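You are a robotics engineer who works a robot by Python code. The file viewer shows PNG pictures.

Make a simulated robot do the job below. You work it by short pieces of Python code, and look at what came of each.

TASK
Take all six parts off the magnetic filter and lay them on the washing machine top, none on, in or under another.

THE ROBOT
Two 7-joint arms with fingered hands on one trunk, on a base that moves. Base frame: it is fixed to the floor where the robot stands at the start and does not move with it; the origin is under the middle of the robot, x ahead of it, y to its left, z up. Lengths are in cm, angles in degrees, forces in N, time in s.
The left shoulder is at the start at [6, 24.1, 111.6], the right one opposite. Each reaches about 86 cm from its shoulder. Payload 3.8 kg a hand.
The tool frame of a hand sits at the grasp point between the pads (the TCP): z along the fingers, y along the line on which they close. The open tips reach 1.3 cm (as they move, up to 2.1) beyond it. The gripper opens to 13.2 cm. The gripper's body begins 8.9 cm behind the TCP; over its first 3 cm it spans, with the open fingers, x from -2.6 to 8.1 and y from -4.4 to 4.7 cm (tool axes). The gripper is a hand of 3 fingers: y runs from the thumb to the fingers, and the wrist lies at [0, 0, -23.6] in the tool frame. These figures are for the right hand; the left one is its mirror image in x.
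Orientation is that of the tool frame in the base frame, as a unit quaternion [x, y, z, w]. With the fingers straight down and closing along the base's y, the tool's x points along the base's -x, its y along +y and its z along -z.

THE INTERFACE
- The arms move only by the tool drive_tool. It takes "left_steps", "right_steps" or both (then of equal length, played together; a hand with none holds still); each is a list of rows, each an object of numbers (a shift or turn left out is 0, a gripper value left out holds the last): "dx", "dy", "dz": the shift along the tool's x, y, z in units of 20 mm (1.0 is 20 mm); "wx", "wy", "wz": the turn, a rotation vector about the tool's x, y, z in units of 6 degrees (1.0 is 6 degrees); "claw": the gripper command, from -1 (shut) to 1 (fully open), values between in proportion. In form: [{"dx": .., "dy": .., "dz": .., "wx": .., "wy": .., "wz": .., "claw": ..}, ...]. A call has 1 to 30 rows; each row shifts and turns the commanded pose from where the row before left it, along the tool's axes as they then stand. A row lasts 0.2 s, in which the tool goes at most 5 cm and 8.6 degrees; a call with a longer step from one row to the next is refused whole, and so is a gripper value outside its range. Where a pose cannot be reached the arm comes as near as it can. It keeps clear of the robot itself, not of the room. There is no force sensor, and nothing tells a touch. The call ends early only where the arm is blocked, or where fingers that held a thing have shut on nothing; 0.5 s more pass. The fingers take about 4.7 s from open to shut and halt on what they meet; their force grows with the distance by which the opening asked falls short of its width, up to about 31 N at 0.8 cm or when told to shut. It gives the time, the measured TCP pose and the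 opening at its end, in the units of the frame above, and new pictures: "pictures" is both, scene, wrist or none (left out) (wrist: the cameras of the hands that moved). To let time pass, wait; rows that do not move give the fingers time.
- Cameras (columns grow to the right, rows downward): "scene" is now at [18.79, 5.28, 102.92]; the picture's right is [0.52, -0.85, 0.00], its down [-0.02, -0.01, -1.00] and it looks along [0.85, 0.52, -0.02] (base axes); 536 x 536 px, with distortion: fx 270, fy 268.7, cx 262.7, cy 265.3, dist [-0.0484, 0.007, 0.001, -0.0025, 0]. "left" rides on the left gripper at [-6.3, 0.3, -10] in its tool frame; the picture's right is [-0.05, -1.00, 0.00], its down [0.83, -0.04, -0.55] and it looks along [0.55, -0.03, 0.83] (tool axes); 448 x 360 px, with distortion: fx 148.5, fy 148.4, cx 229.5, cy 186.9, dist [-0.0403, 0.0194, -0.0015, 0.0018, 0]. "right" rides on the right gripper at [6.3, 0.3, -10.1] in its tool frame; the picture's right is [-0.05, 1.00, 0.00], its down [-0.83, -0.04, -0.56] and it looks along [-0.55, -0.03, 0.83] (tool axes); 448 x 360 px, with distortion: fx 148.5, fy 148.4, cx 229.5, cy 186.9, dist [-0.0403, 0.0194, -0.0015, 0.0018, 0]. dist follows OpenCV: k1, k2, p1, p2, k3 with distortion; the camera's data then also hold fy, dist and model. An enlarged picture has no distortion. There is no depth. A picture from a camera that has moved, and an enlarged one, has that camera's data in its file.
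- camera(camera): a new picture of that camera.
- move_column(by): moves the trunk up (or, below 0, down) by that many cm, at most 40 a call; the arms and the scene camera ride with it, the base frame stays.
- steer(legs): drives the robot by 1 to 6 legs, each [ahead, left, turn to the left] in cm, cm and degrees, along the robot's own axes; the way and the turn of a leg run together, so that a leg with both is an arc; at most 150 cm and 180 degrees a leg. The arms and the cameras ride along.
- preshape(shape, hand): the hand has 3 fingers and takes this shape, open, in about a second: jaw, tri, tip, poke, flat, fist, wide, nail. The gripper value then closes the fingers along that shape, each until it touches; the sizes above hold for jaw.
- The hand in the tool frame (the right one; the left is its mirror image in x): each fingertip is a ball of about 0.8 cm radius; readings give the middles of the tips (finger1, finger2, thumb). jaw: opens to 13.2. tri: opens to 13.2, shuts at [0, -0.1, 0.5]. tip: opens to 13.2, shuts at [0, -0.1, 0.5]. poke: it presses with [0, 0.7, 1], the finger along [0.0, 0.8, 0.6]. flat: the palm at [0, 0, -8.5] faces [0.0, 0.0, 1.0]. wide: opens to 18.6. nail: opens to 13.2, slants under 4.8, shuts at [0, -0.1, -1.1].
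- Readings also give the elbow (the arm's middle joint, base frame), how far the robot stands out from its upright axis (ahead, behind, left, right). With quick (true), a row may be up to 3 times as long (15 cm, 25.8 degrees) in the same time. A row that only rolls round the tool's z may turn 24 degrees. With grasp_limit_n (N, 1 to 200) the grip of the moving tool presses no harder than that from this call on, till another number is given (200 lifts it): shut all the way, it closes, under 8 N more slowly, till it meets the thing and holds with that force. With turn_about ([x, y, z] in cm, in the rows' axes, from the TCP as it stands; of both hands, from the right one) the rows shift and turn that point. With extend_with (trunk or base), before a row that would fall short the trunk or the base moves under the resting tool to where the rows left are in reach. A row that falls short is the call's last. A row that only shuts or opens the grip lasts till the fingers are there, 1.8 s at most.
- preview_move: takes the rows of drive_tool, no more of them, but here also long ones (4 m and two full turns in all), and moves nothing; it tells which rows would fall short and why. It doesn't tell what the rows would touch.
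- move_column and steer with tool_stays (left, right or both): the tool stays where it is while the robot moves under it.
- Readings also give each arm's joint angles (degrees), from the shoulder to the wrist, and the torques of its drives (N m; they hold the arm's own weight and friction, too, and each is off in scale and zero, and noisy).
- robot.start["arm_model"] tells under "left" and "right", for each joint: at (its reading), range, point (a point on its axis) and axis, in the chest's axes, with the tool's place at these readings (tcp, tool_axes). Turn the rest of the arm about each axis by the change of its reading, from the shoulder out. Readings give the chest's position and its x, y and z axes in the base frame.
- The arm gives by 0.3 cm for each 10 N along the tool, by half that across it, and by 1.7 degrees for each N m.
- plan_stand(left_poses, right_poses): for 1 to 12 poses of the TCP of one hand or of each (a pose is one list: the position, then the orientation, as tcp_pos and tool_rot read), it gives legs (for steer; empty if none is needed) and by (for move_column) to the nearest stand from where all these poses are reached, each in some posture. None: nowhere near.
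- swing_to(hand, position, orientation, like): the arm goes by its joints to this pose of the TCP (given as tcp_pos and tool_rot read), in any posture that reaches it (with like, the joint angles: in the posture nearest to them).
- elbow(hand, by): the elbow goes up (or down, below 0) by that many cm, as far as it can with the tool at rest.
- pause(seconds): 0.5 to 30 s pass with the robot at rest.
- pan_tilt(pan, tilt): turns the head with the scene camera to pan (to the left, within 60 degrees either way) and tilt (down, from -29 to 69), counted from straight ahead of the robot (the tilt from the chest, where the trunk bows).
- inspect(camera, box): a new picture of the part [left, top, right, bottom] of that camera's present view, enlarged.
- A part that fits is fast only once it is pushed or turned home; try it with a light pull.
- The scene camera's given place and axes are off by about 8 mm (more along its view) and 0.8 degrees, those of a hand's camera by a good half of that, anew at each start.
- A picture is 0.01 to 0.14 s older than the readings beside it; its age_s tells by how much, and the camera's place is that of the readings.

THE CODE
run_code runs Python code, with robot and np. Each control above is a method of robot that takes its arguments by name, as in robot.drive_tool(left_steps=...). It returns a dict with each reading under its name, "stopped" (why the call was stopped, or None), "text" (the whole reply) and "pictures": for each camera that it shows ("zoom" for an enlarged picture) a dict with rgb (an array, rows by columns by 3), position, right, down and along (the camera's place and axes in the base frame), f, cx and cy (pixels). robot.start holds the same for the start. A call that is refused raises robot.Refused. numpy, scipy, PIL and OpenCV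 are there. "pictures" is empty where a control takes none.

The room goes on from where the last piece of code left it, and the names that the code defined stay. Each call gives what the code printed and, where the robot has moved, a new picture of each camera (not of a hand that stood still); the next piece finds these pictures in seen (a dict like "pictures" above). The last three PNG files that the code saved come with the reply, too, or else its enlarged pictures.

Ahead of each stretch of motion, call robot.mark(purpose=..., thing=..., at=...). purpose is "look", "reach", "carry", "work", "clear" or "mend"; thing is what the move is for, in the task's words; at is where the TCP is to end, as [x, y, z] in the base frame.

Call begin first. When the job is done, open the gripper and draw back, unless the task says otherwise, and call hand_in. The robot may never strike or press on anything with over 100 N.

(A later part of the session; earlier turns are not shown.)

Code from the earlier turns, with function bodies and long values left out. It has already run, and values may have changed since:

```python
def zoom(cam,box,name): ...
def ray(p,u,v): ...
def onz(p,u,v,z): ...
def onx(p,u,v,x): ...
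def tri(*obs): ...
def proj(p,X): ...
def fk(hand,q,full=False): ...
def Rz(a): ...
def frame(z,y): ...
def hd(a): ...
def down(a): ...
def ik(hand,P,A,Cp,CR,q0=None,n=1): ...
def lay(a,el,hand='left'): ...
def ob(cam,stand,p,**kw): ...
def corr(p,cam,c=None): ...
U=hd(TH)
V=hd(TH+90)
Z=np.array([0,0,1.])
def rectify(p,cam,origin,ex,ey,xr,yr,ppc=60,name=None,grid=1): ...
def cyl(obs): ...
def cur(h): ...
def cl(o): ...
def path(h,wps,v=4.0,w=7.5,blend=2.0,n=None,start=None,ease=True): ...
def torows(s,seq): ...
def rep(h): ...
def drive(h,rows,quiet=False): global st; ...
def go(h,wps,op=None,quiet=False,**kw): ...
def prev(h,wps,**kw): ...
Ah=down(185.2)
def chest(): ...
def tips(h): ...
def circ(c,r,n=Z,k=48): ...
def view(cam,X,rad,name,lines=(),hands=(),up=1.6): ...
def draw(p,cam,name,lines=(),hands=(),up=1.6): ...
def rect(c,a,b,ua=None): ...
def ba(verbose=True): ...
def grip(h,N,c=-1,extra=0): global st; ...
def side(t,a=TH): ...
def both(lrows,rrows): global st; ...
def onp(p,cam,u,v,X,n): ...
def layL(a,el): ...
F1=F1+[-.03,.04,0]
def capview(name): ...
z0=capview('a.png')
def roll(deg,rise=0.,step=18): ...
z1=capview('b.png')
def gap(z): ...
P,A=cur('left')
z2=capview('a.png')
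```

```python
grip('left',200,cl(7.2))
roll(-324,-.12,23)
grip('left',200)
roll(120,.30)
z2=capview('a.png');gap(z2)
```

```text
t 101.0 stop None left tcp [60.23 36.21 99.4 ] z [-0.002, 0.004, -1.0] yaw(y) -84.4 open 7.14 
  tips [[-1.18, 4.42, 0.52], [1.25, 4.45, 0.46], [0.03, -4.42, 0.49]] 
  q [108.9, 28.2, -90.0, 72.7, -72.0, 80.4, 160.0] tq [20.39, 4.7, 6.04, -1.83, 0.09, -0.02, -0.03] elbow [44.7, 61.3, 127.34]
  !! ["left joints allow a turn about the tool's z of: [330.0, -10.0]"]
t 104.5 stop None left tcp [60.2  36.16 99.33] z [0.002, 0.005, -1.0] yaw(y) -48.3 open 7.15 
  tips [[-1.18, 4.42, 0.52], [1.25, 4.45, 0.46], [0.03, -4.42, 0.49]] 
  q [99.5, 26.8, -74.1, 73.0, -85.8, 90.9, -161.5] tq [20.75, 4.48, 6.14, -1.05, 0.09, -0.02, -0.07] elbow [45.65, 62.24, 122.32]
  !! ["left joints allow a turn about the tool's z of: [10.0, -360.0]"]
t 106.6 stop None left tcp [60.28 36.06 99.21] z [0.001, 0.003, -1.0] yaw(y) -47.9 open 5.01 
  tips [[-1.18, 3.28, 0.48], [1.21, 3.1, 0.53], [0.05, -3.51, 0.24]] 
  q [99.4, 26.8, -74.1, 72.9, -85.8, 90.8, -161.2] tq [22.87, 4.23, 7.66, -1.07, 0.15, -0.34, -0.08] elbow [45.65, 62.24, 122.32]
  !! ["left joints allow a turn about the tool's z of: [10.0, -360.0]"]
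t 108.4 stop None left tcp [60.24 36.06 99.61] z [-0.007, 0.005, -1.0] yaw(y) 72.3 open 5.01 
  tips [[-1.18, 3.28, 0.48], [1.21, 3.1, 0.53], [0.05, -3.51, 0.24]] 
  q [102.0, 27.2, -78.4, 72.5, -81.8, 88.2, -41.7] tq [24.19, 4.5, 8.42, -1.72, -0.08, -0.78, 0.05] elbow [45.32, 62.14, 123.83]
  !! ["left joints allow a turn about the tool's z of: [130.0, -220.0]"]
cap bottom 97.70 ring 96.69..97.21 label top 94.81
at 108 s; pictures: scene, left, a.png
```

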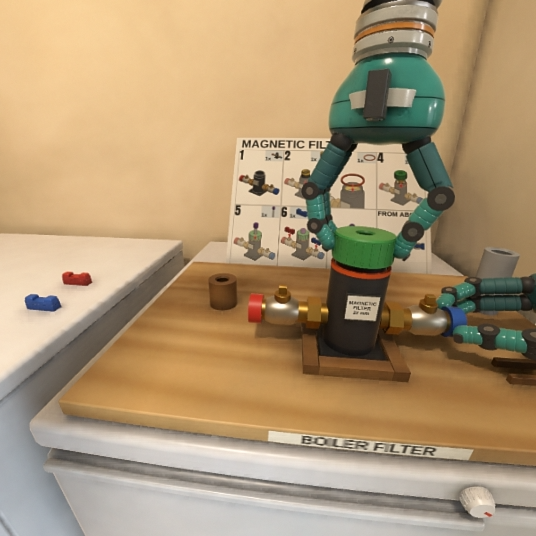

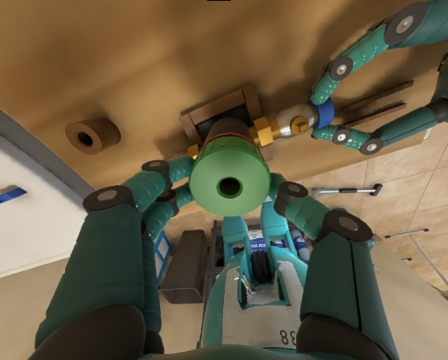

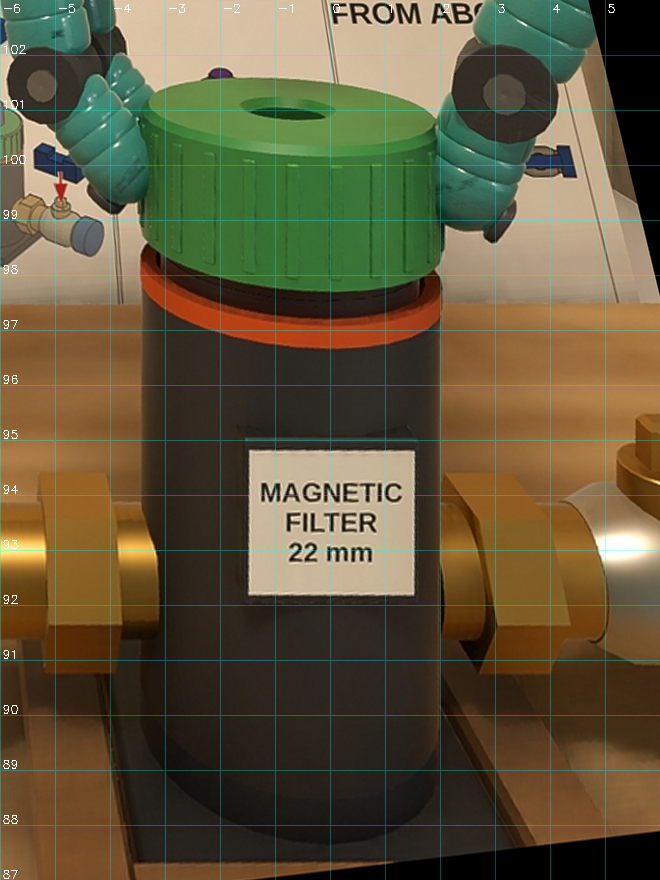

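```python
roll(204,.09)
z2=capview('a.png');gap(z2)
```

```text
t 111.2 stop None left tcp [60.31 35.94 99.62] z [0.004, 0.0, -1.0] yaw(y) -83.9 open 5.01 
  tips [[-1.18, 3.28, 0.48], [1.21, 3.1, 0.53], [0.05, -3.51, 0.24]] 
  q [109.5, 28.5, -90.2, 73.3, -72.0, 80.0, 160.8] tq [23.55, 6.11, 7.44, -2.19, -0.09, 0.06, -0.02] elbow [44.95, 61.66, 127.49]
  !! ["left joints allow a turn about the tool's z of: [330.0, -10.0]"]
cap bottom 97.73 ring 96.55..97.08 label top 94.67
at 111 s; pictures: scene, left, a.png
```

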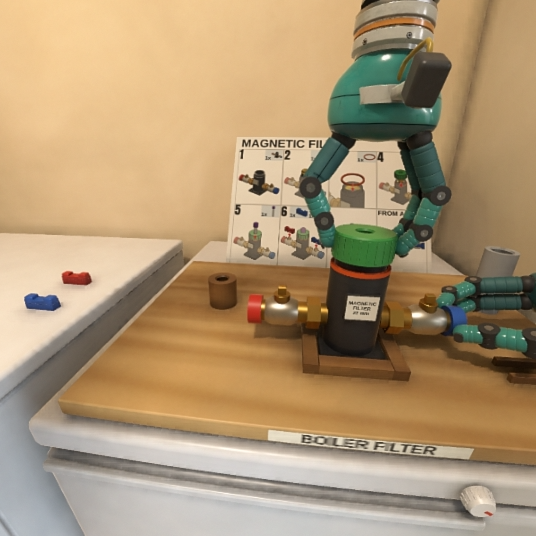

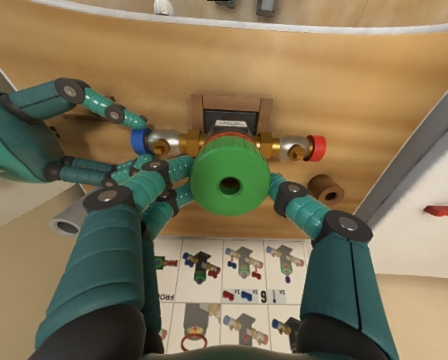

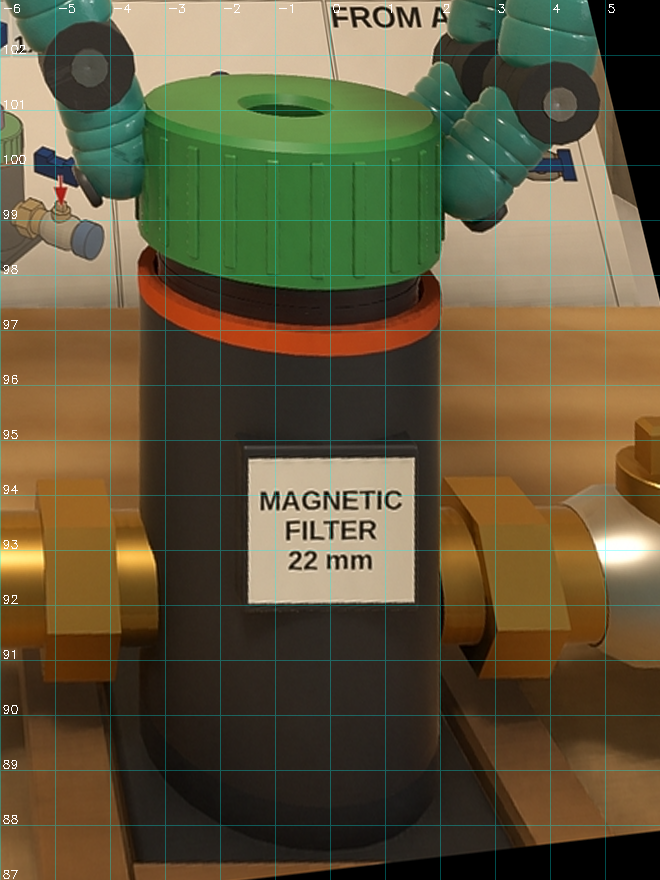

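```python
grip('left',200,cl(7.2))
roll(-324,-.10,23)
grip('left',200)
roll(232,.36)
z2=capview('a.png');gap(z2)
```

```text
t 112.4 stop None left tcp [60.33 35.98 99.85] z [0.004, 0.0, -1.0] yaw(y) -84.0 open 7.12 
  tips [[-1.15, 4.28, 0.52], [1.19, 4.2, 0.59], [-0.03, -4.47, 0.44]] 
  q [109.6, 28.5, -90.1, 73.1, -71.9, 80.2, 160.5] tq [19.94, 4.68, 6.08, -1.74, 0.07, -0.02, -0.01] elbow [45.0, 61.51, 127.45]
  !! ["left joints allow a turn about the tool's z of: [330.0, -10.0]"]
t 116.0 stop None left tcp [60.09 36.16 99.65] z [0.001, -0.002, -1.0] yaw(y) -47.9 open 7.13 
  tips [[-1.15, 4.28, 0.52], [1.17, 4.4, 0.64], [-0.03, -4.47, 0.44]] 
  q [99.6, 27.1, -73.7, 73.3, -85.6, 91.0, -161.1] tq [21.14, 4.11, 6.46, -1.04, 0.11, -0.06, -0.09] elbow [45.66, 62.03, 122.49]
  !! ["left joints allow a turn about the tool's z of: [10.0, -360.0]"]
t 117.8 stop None left tcp [60.33 36.11 99.56] z [0.001, -0.004, -1.0] yaw(y) -48.1 open 5.0 
  tips [[-1.19, 3.03, 0.48], [1.18, 3.0, 0.51], [-0.04, -3.58, 0.24]] 
  q [99.6, 27.1, -73.7, 73.2, -85.7, 90.8, -161.4] tq [21.3, 5.24, 7.33, -0.87, 0.05, -0.05, 0.01] elbow [45.66, 62.03, 122.49]
  !! ["left joints allow a turn about the tool's z of: [10.0, -360.0]"]
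t 120.9 stop None left tcp [60.3  36.03 99.96] z [-0.0, 0.003, -1.0] yaw(y) -175.9 open 4.99 
  tips [[-1.18, 3.21, 0.47], [1.12, 3.09, 0.52], [0.04, -3.48, 0.35]] 
  q [105.3, 27.8, -83.1, 72.3, -77.5, 85.1, 69.4] tq [21.29, 5.19, 6.79, -1.77, 0.01, 0.15, -0.08] elbow [45.55, 61.7, 125.58]
  !! ["left joints allow a turn about the tool's z of: [240.0, -130.0]"]
cap bottom 98.28 ring 96.56..96.96 label top 94.68
at 121 s; pictures: scene, left, a.png
```

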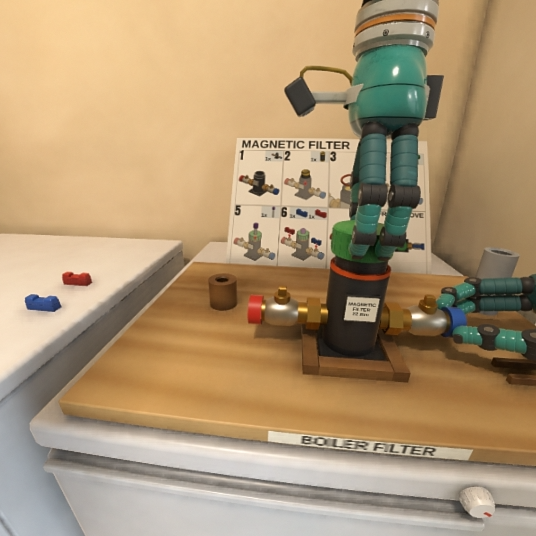

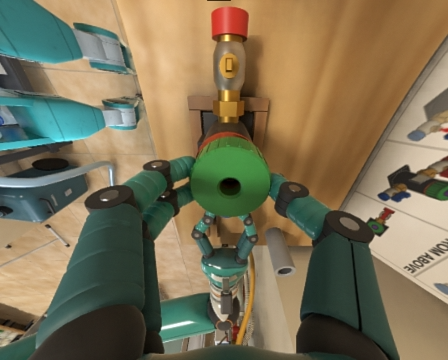

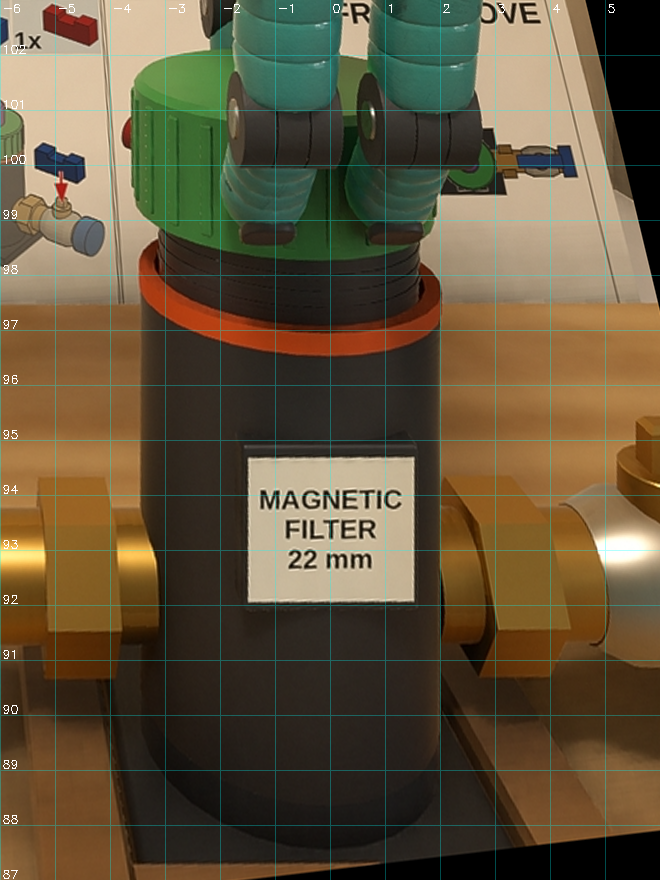

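```python
robot.mark(purpose='carry',thing='filter cap',at=(F1+[0,0,110]).tolist())
P,A=cur('left')
go('left',[(F1+[0.05,-.05,103.5],A)],v=.8)
z2=view('scene',F1+[0,0,99],6,'a.png')
z3=view('left',F1+[0,0,99],5,'b.png')
```

```text
t 122.4 stop None left tcp [ 60.2   36.03 103.59] z [0.001, 0.001, -1.0] yaw(y) -176.1 open 4.99 
  tips [[-1.18, 3.21, 0.47], [1.12, 3.09, 0.52], [0.04, -3.48, 0.35]] 
  q [108.1, 28.8, -81.4, 71.7, -75.5, 88.3, 68.8] tq [21.44, 5.37, 6.73, -1.49, 0.13, 0.09, -0.02] elbow [45.16, 61.85, 127.22]
  !! ["left joints allow a turn about the tool's z of: [240.0, -130.0]"]
at 122 s; pictures: scene, left, a.png, b.png
```

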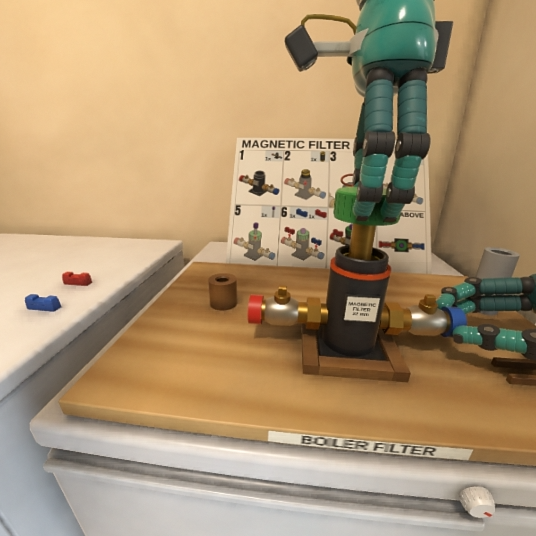

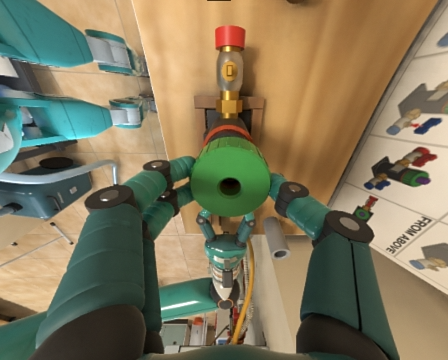

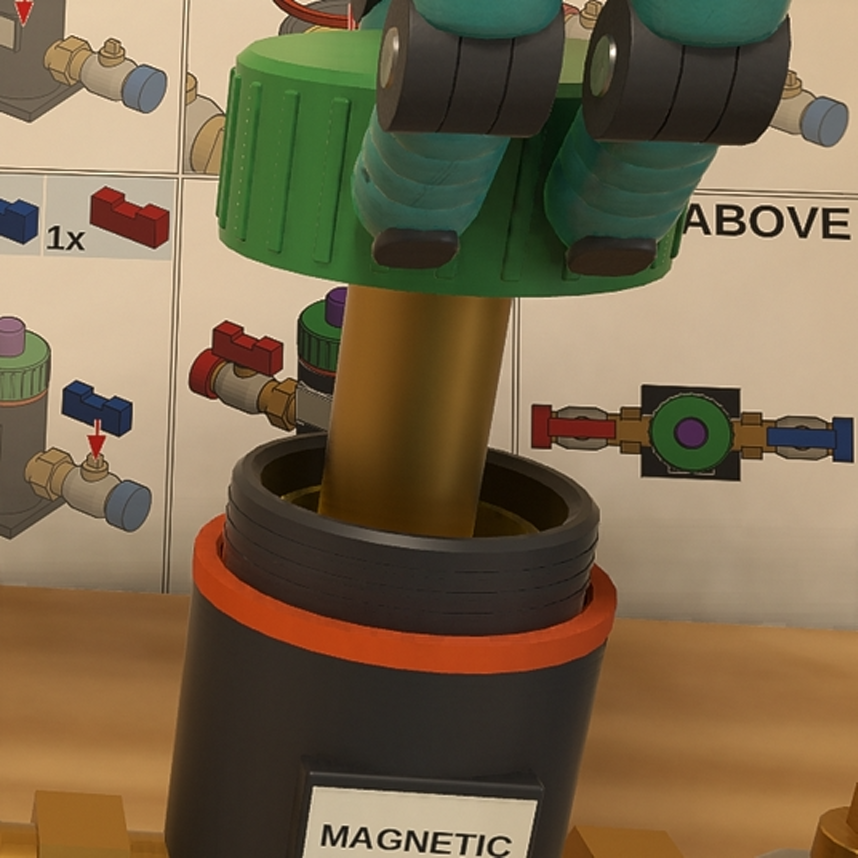

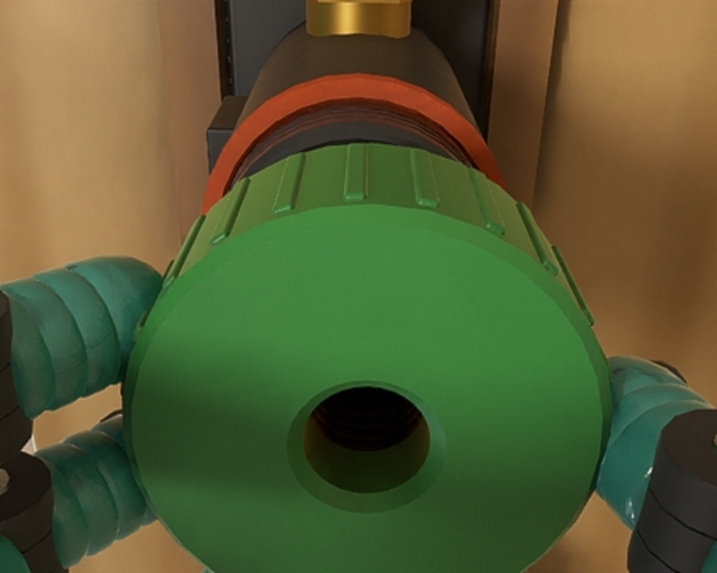

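```python
P,A=cur('left')
go('left',[(P+[0,0,5],A)],v=1.6)
za=view('scene',F1+[0,0,103],8,None)
rectify(za,'scene',F1,-V,Z,(-5,5),(95,111),55,'a.png')
zn=view('scene',F1+[0,0,98],4,'b.png')
```

```text
t 124.4 stop None left tcp [ 60.08  35.88 108.57] z [-0.0, 0.003, -1.0] yaw(y) -176.1 open 4.99 
  tips [[-1.18, 3.21, 0.47], [1.15, 3.01, 0.51], [0.04, -3.48, 0.35]] 
  q [112.2, 28.8, -79.3, 68.0, -72.8, 93.1, 67.0] tq [20.31, 5.63, 6.23, -1.66, -0.01, -0.11, 0.0] elbow [44.24, 60.97, 129.44]
  !! ["left joints allow a turn about the tool's z of: [240.0, -110.0]"]
at 124 s; pictures: scene, left, a.png, b.png
```

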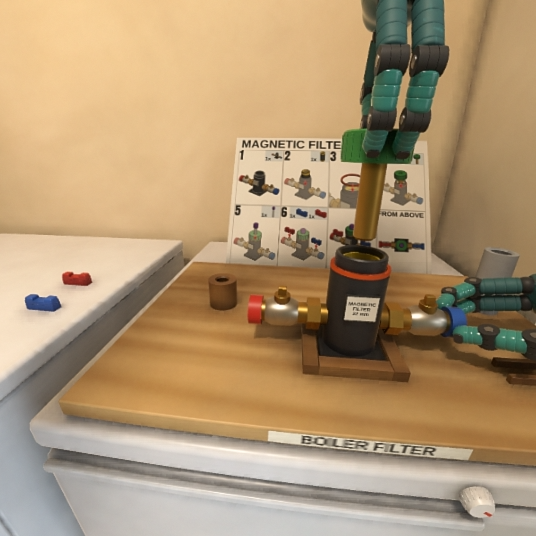

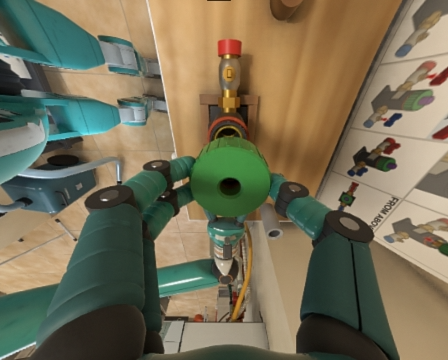

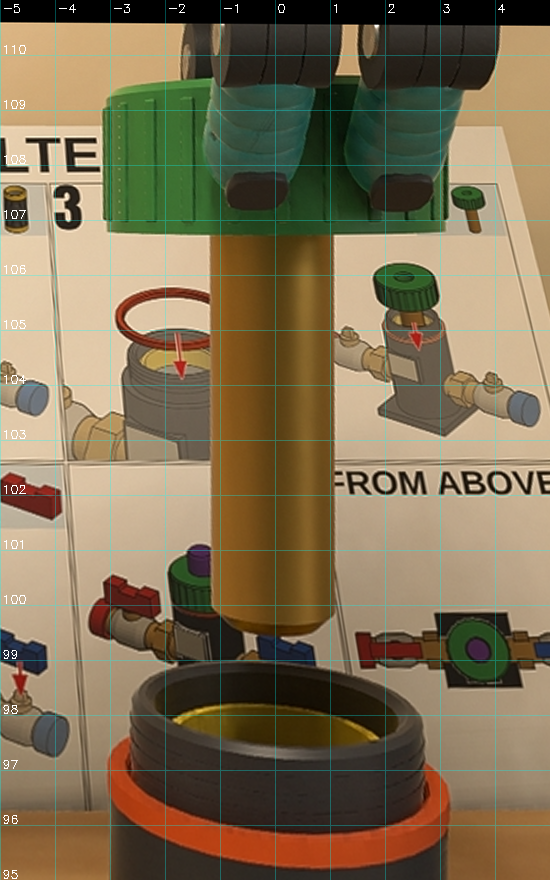

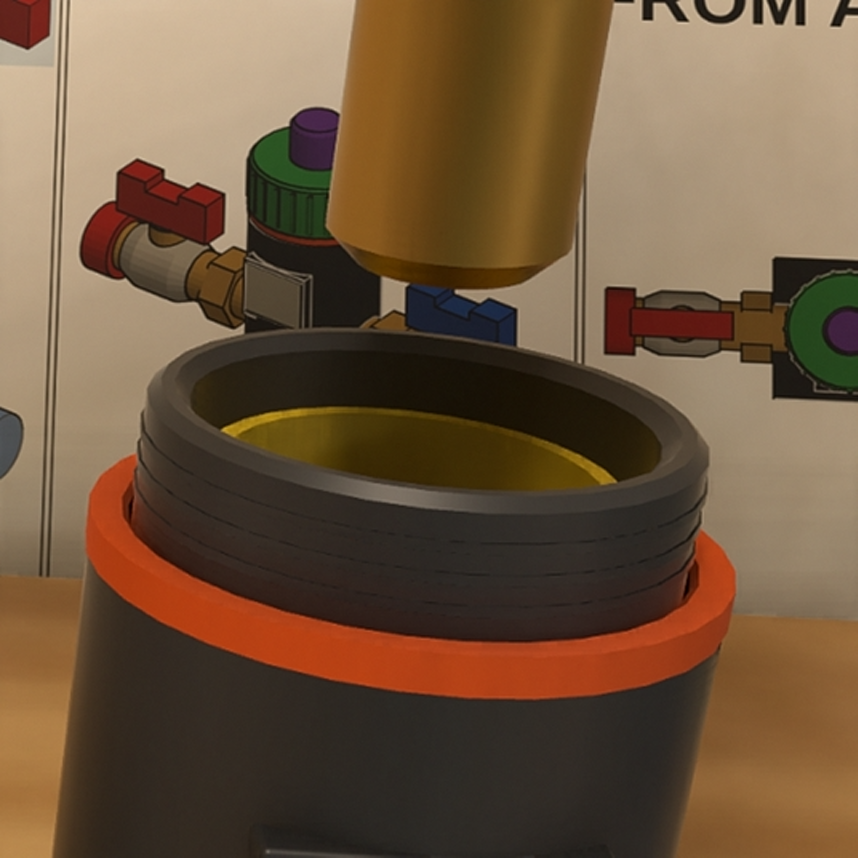

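```python
P,A=cur('left')
Al=layL(70,15.8);W4=np.array([50.5,102,88.5])
wp=[(P+[0,6,1],A),(W4+[-1,-5,7],Al),(W4+[0,0,1.3],Al)]
pv=robot.preview_move(left_steps=path('left',wp,blend=3))['text'];print(pv)
if 'every row' in pv:
    robot.mark(purpose='carry',thing='filter cap',at=W4.tolist())
    go('left',wp,blend=3)
```

```text
every row is in reach
left fingertips at the last pose, as now bent (base frame): [[47.7, 104.0, 90.6], [47.6, 103.3, 88.3], [53.8, 101.2, 89.6]]
t 128.7 stop None left tcp [ 50.44 102.04  89.64] z [0.325, 0.906, -0.27] yaw(y) 160.3 open 4.99 
  tips [[-1.18, 3.21, 0.47], [1.15, 3.01, 0.51], [0.04, -3.48, 0.35]] 
  q [83.2, 80.2, -128.5, 106.2, -160.0, 89.2, 62.5] tq [13.16, 5.54, 3.54, -1.19, -0.39, 1.03, -0.09] elbow [30.37, 89.4, 121.87]
  !! ["left joints allow a turn about the tool's z of: [240.0, -110.0]"]
at 129 s; pictures: scene, left
```

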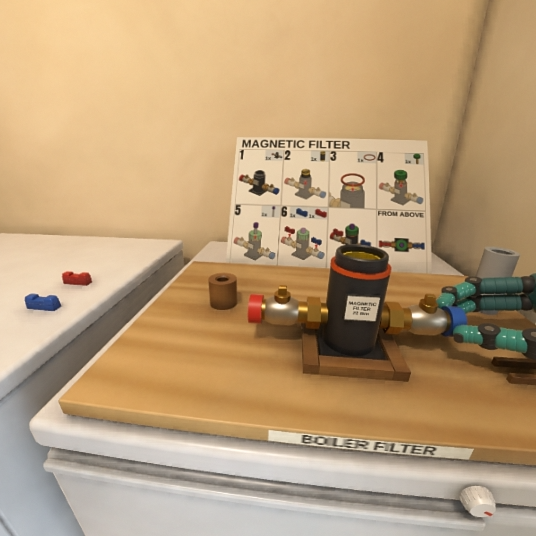

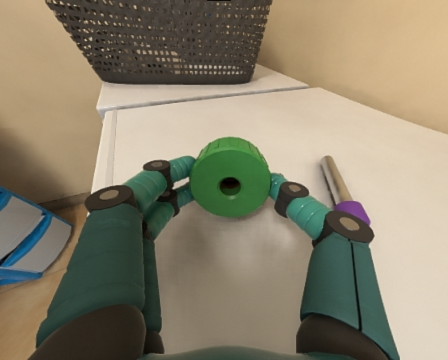

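```python
P,A=cur('left')
go('left',[([P[0],P[1],88.45],A)],v=.4,ease=False)
robot.mark(purpose='clear',thing='filter cap',at=(W4-4*A[:,2]+[0,0,3]).tolist())
drive('left',[{'claw':cl(5.6)},{'claw':cl(6.1)},{'claw':cl(6.6)},{},{}])
```

```text
t 129.7 stop None left tcp [ 50.5  102.1   88.33] z [0.326, 0.905, -0.273] yaw(y) 160.3 open 4.97 
  tips [[-1.18, 3.21, 0.47], [1.15, 3.01, 0.51], [0.04, -3.48, 0.35]] 
  q [81.3, 78.5, -128.1, 104.2, -159.9, 88.7, 63.8] tq [12.24, 5.31, 3.4, -1.43, -0.39, 1.11, -0.01] elbow [30.75, 88.85, 120.9]
  !! ["left joints allow a turn about the tool's z of: [240.0, -110.0]"]
t 131.7 stop None left tcp [ 50.47 102.12  88.35] z [0.324, 0.906, -0.271] yaw(y) 160.4 open 6.51 
  tips [[-1.15, 3.98, 0.47], [1.19, 4.14, 0.6], [0.03, -4.18, 0.42]] 
  q [81.3, 78.5, -128.1, 104.3, -159.9, 88.7, 63.8] tq [12.24, 5.25, 3.23, -1.21, -0.31, 0.83, -0.05] elbow [30.75, 88.85, 120.9]
  !! ["left joints allow a turn about the tool's z of: [240.0, -110.0]"]
at 132 s; pictures: scene, left
```

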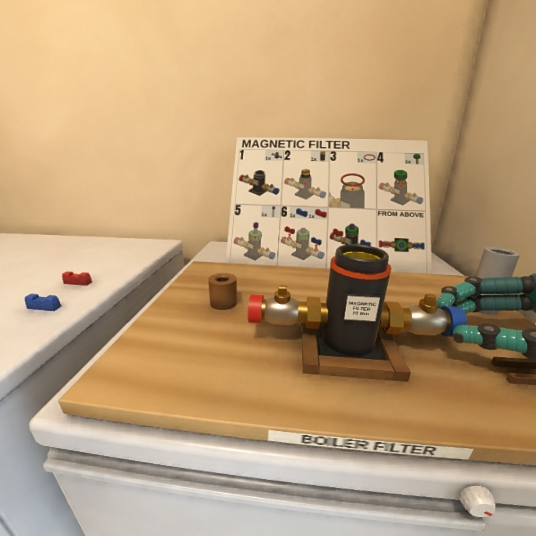

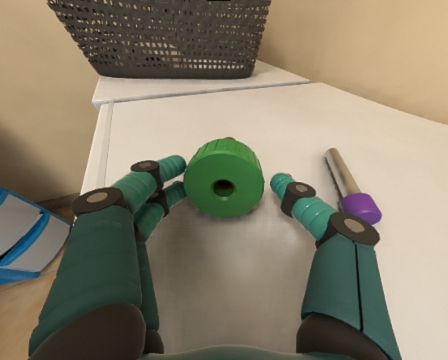

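```python
P,A=cur('left')
c0=view('left',P,6,'a.png')
drive('left',[{'claw':cl(7.6)},{}]+path('left',[(P-4*A[:,2]+[0,0,1],A),(P-6*A[:,2]+[0,0,5],A)],v=2))
c1=view('left',P+2*A[:,2],9,'b.png',[circ(P-.85*A[:,2]+.5*A[:,1],2.85,A[:,2])])
```

```text
t 134.0 stop None left tcp [48.47 96.73 95.09] z [0.325, 0.905, -0.275] yaw(y) 160.3 open 7.53 
  tips [[-1.15, 4.57, 0.55], [1.14, 4.49, 0.48], [0.02, -4.71, 0.38]] 
  q [90.9, 84.9, -127.8, 121.5, -157.4, 100.5, 59.3] tq [11.31, 3.51, 3.94, -0.89, -0.41, 0.83, -0.02] elbow [28.67, 89.46, 124.56]
  !! ["left joints allow a turn about the tool's z of: [240.0, -120.0]"]
at 134 s; pictures: scene, left, a.png, b.png
```

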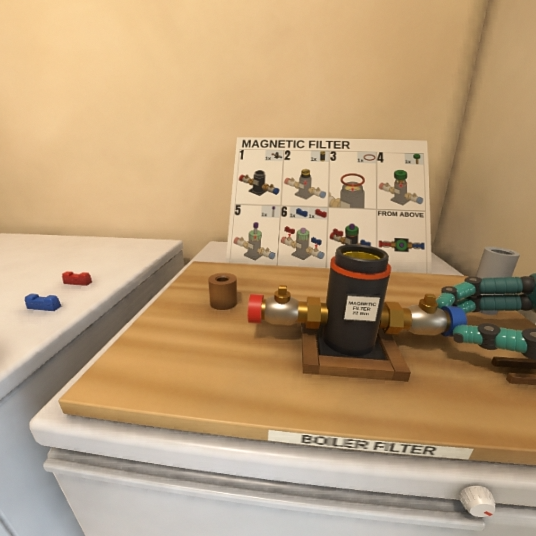

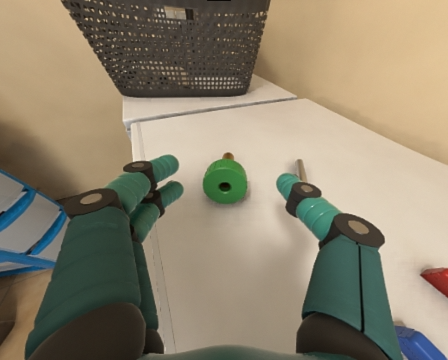

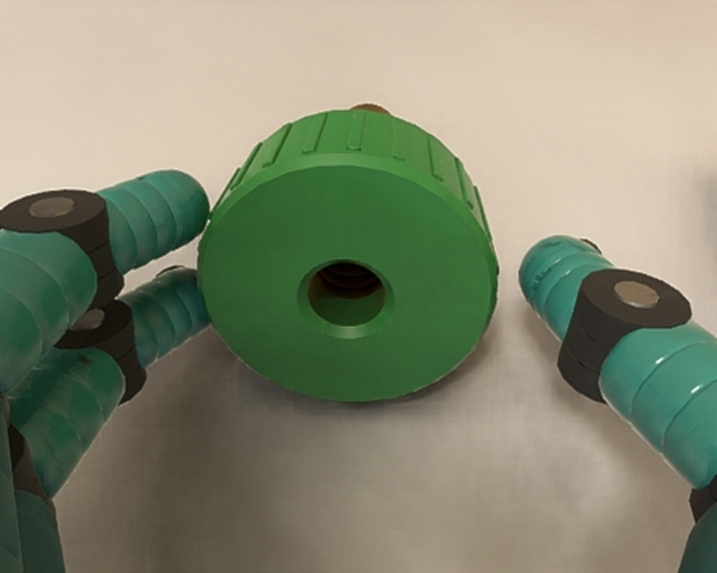

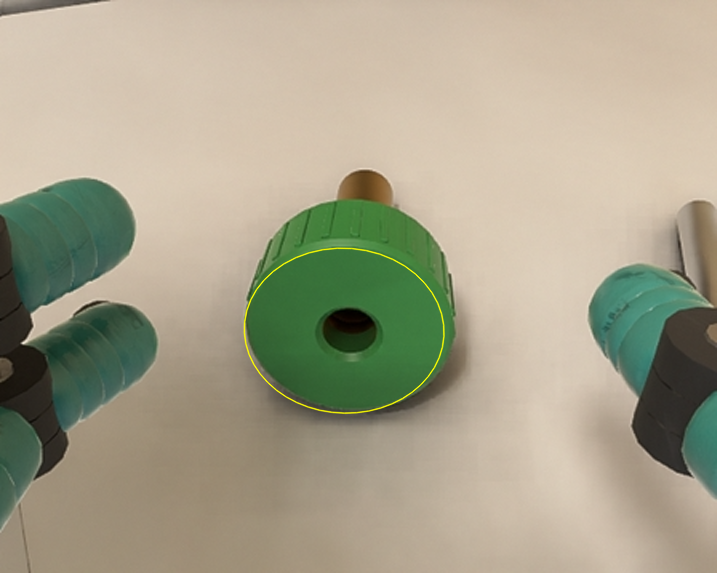

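```python
P,A=cur('left')
GR=F1+[0,0,97.3]
robot.mark(purpose='reach',thing='seal ring',at=GR.tolist())
wp=[(P+[2,-4,3],A),(F1+[0,5,106.5],Ah),(F1+[0,0,105],Ah)]
pv=robot.preview_move(left_steps=path('left',wp,blend=3))['text'];print(pv)
if 'every row' in pv:
    go('left',wp,blend=3)
    mod=[circ(F1+[0,0,96.97],3.03),circ(F1+[0,0,98.2],2.5)]
    zi=view('left',F1+[0,0,97.5],3.6,'a.png',[],[],2)
    draw(zi,'left','b.png',mod,[],2)
    zn=view('scene',F1+[0,0,97.5],4,'c.png',mod)
```

```text
every row is in reach
left fingertips at the last pose, as now bent (base frame): [[55.4, 36.8, 104.4], [55.7, 34.4, 104.4], [64.8, 36.5, 104.5]]
t 137.8 stop None left tcp [ 60.06  35.9  104.92] z [-0.0, 0.006, -1.0] yaw(y) -174.9 open 7.53 
  tips [[-1.15, 4.57, 0.55], [1.14, 4.49, 0.48], [0.02, -4.71, 0.38]] 
  q [108.9, 28.4, -80.0, 70.8, -75.5, 90.1, 70.1] tq [20.44, 5.37, 6.17, -1.48, -0.01, -0.1, -0.01] elbow [44.89, 61.03, 127.92]
  !! ["left joints allow a turn about the tool's z of: [240.0, -130.0]"]
at 138 s; pictures: scene, left, a.png, b.png, c.png
```

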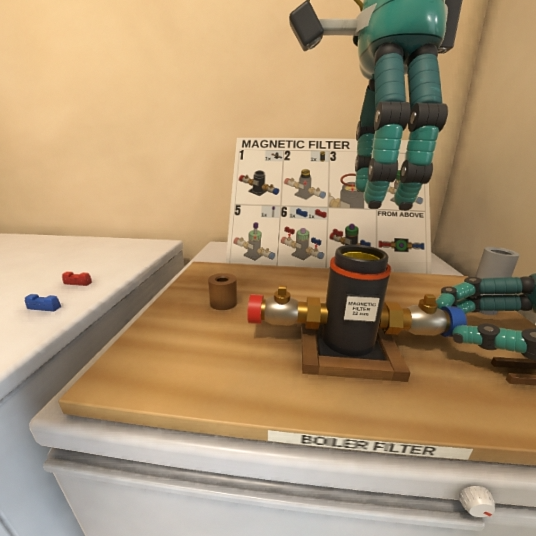

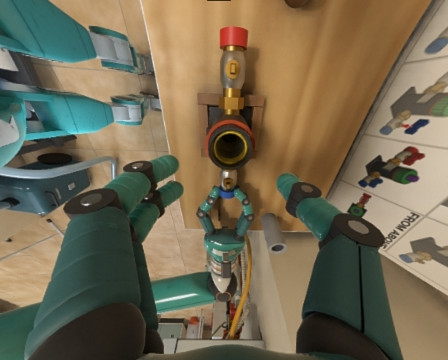

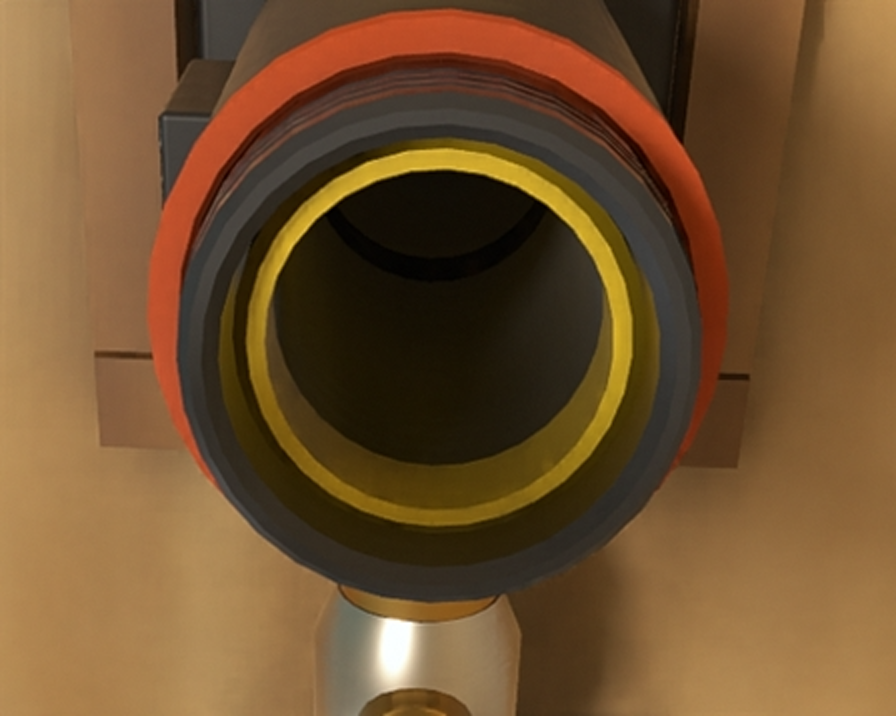

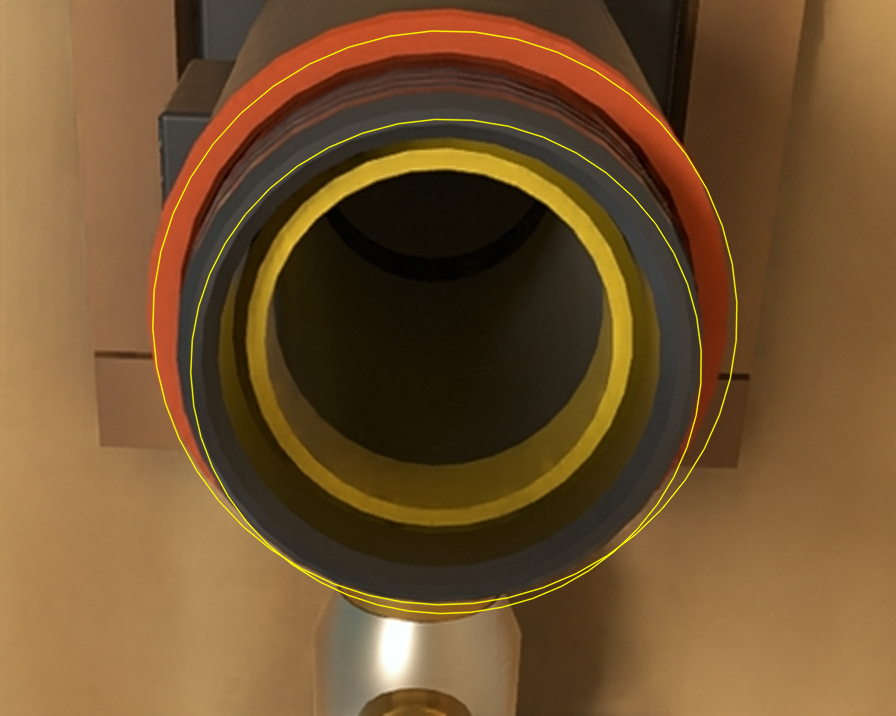

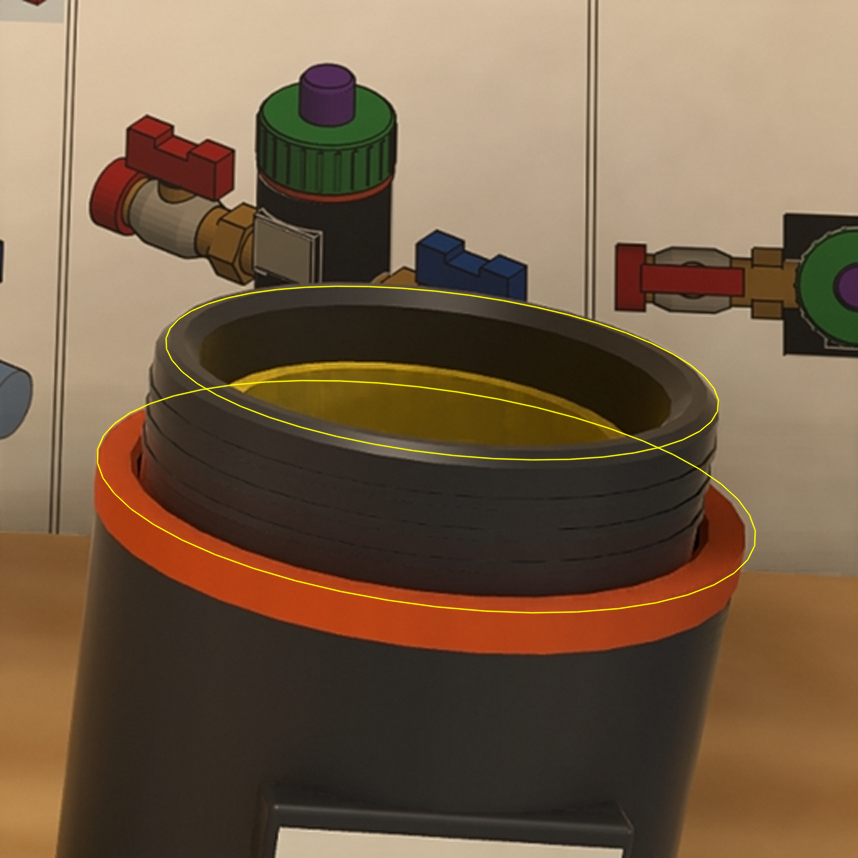

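```python
F1=F1+.05*V
GR=F1+[0,0,97.33]
go('left',[(GR,Ah)],op=7.0,v=1.8)
za=view('scene',F1+[0,0,97.5],5,'a.png',mod,['left'])
P,A=cur('left')
if abs(P[2]-GR[2])<.15 and np.linalg.norm((P-GR)[:2])<.3:
    grip('left',7,extra=2)
    za=view('scene',F1+[0,0,97.5],5,'b.png',[],[])
    za=view('right',F1+[0,0,96],6,'c.png',[],[])
```

```text
t 139.4 stop None left tcp [60.35 36.26 97.27] z [-0.0, 0.006, -1.0] yaw(y) -174.9 open 6.96 
  tips [[-1.12, 4.25, 0.51], [1.18, 4.35, 0.47], [0.03, -4.37, 0.36]] 
  q [102.5, 27.5, -83.3, 73.3, -80.2, 83.5, 71.1] tq [21.16, 4.92, 6.56, -1.18, 0.04, -0.08, -0.02] elbow [45.36, 62.32, 123.87]
  !! ["left joints allow a turn about the tool's z of: [240.0, -100.0]"]
t 140.9 stop None left tcp [60.32 36.32 97.24] z [0.003, 0.003, -1.0] yaw(y) -174.9 open 5.2 
  tips [[-1.28, 3.45, 0.54], [1.18, 3.55, 0.49], [0.05, -3.5, 0.4]] 
  q [102.6, 27.6, -83.2, 73.3, -80.2, 83.5, 71.1] tq [20.45, 4.75, 6.33, -1.47, 0.02, -0.03, -0.04] elbow [45.6, 62.08, 123.81]
  !! ["left joints allow a turn about the tool's z of: [240.0, -100.0]"]
at 141 s; pictures: scene, left, a.png, b.png, c.png
```

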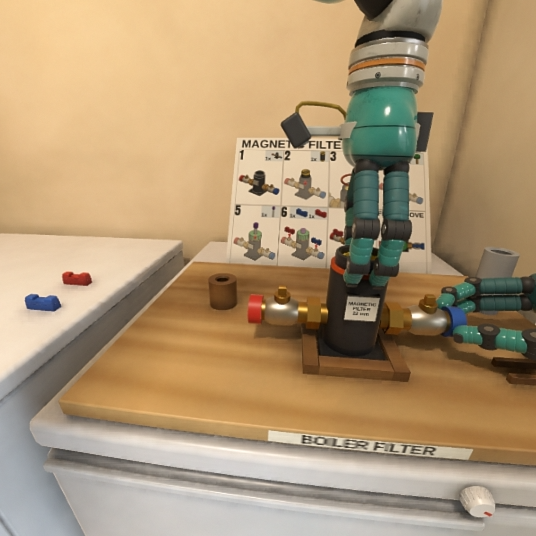

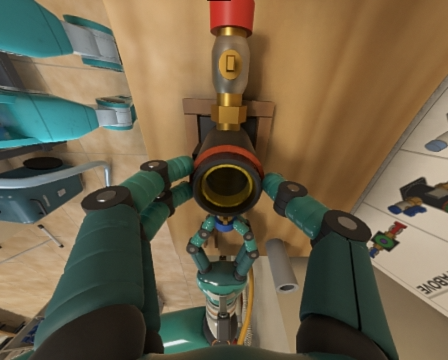

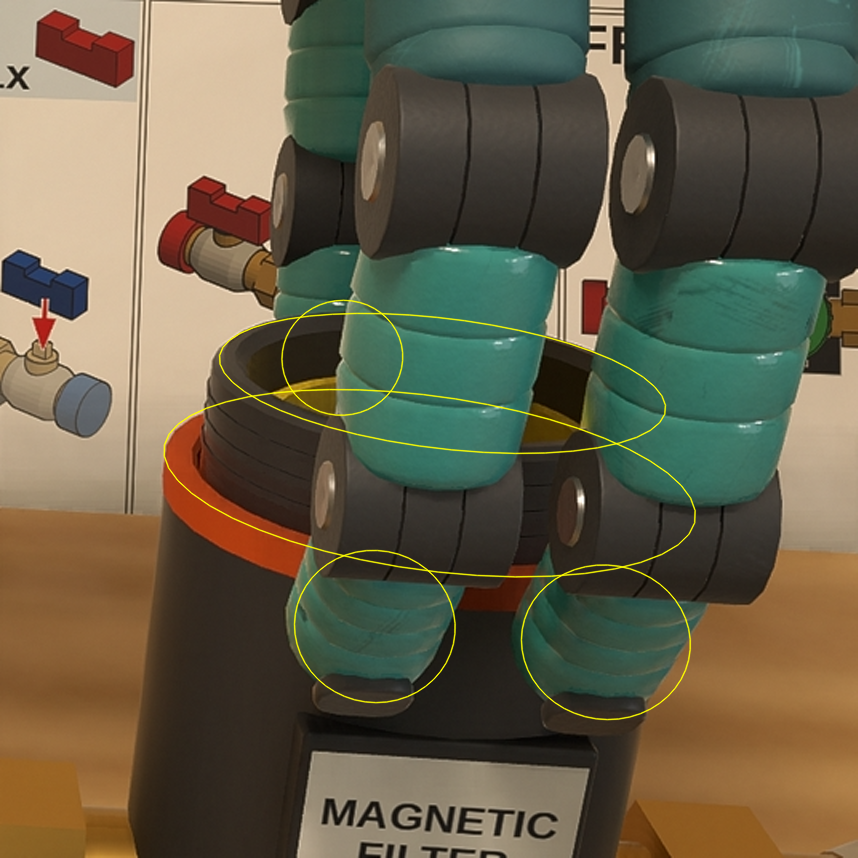

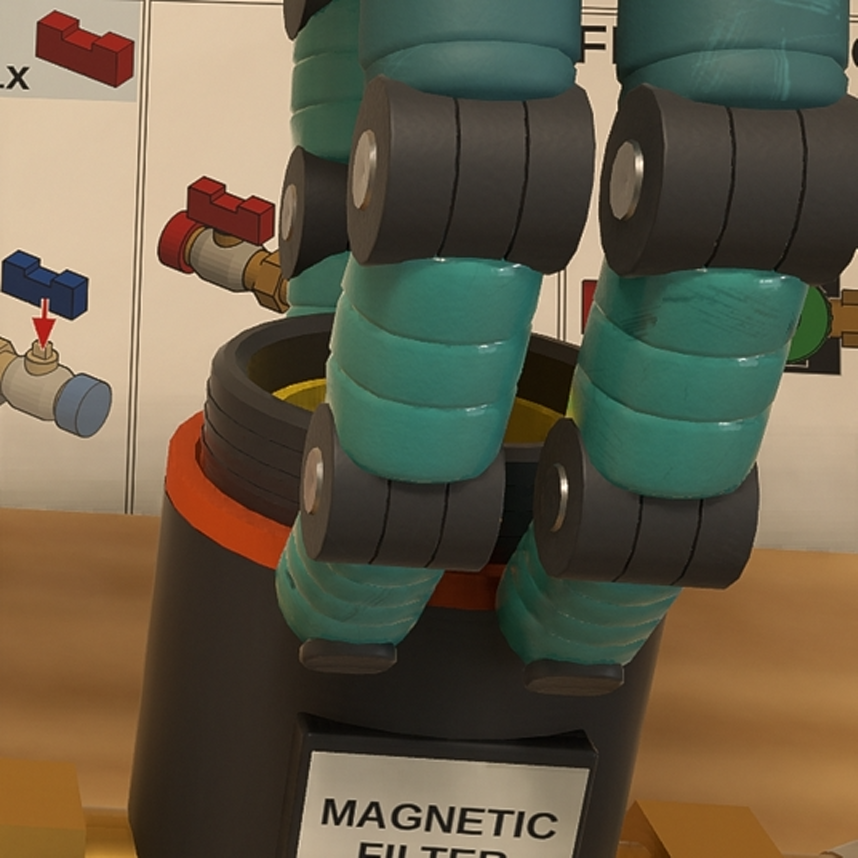

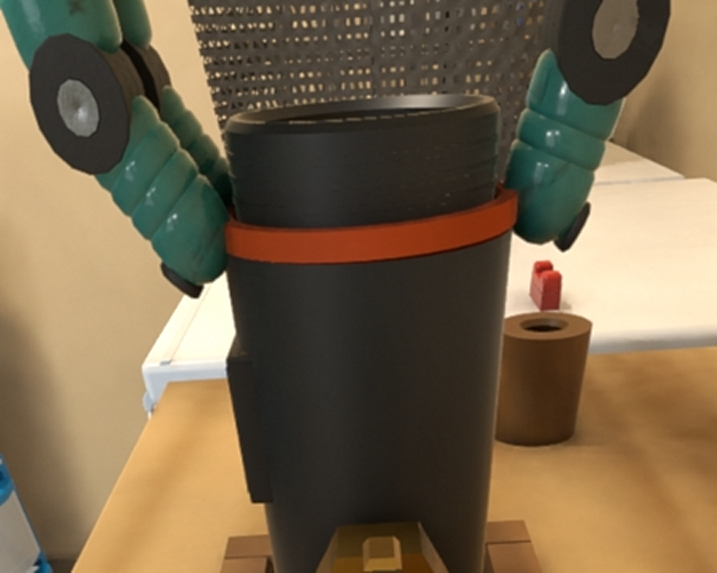

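```python
P,A=cur('left')
robot.mark(purpose='work',thing='seal ring',at=(P+[0,0,2.5]).tolist())
go('left',[(P+[0,-.05,.8],A)],v=.3,ease=False)
za=view('scene',F1+[0,0,97.5],5,'b.png',[],[])
za=view('right',F1+[0,0,97],6,'c.png',[],[])
```

```text
t 141.8 stop None left tcp [60.35 36.24 98.02] z [0.003, 0.003, -1.0] yaw(y) -174.9 open 5.2 
  tips [[-1.18, 3.3, 0.44], [1.14, 3.34, 0.54], [0.05, -3.5, 0.4]] 
  q [103.2, 27.7, -82.9, 73.2, -79.7, 84.1, 71.1] tq [20.82, 5.04, 6.66, -1.34, 0.11, -0.08, -0.03] elbow [45.44, 62.03, 124.28]
  !! ["left joints allow a turn about the tool's z of: [240.0, -100.0]"]
at 142 s; pictures: scene, left, b.png, c.png
```

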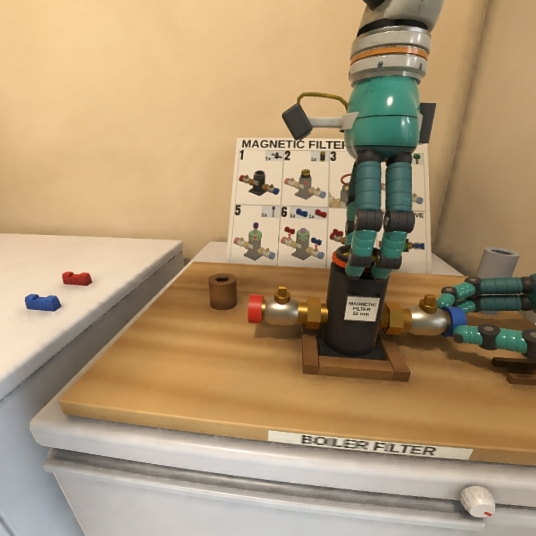

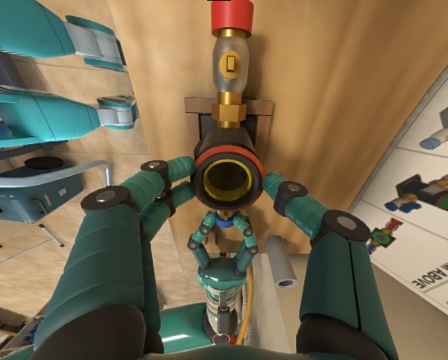

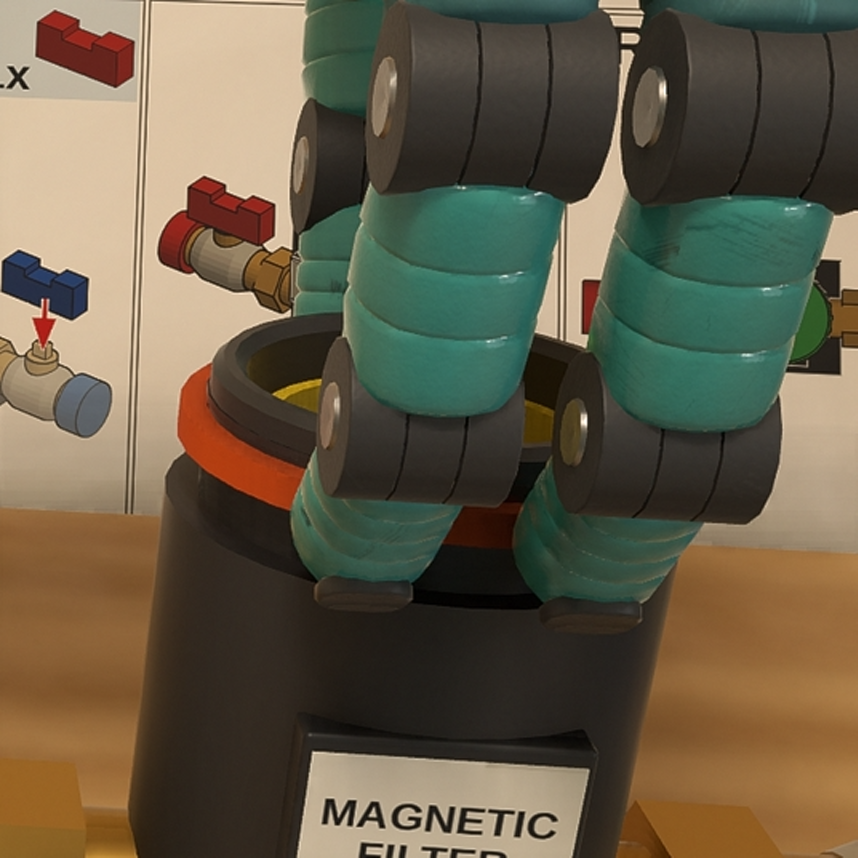

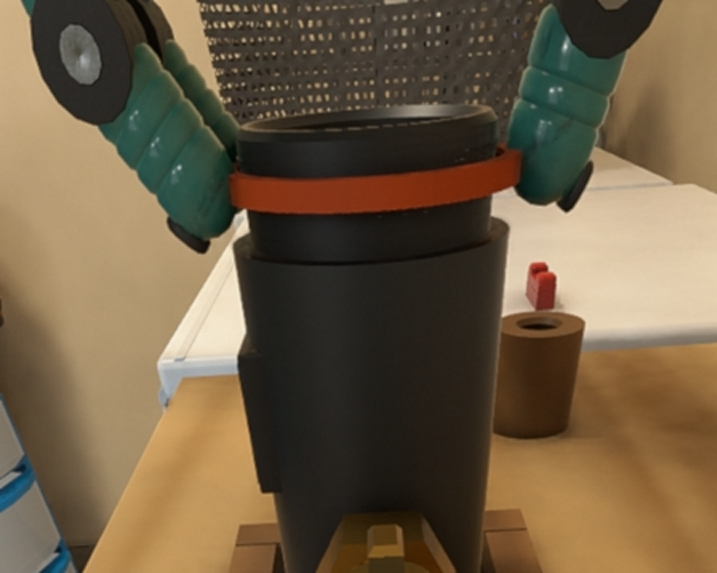

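```python
P,A=cur('left')
W5=np.array([57.0,89.5,86.55])
robot.mark(purpose='carry',thing='seal ring',at=W5.tolist())
rows=path('left',[(P+[0,0,1.5],A)],v=.6,ease=False)+path('left',[(P+[0,0,4],A),([59,60,100],Ah),(W5+[0,-2,7],Ah),(W5+[0,0,1.2],Ah)],blend=3,start=(P+[0,0,1.5],A))
drive('left',rows)
```

```text
t 146.4 stop None left tcp [56.71 89.48 87.6 ] z [0.0, -0.003, -1.0] yaw(y) -174.6 open 5.2 
  tips [[-1.18, 3.3, 0.44], [1.14, 3.34, 0.54], [0.05, -3.5, 0.4]] 
  q [73.3, 83.6, -85.1, 77.0, -77.4, 68.6, 12.6] tq [14.59, 7.27, 5.91, -1.4, -0.03, -0.11, 0.0] elbow [28.69, 90.57, 121.22]
  !! ["left joints allow a turn about the tool's z of: [180.0, -160.0]"]
at 146 s; pictures: scene, left
```

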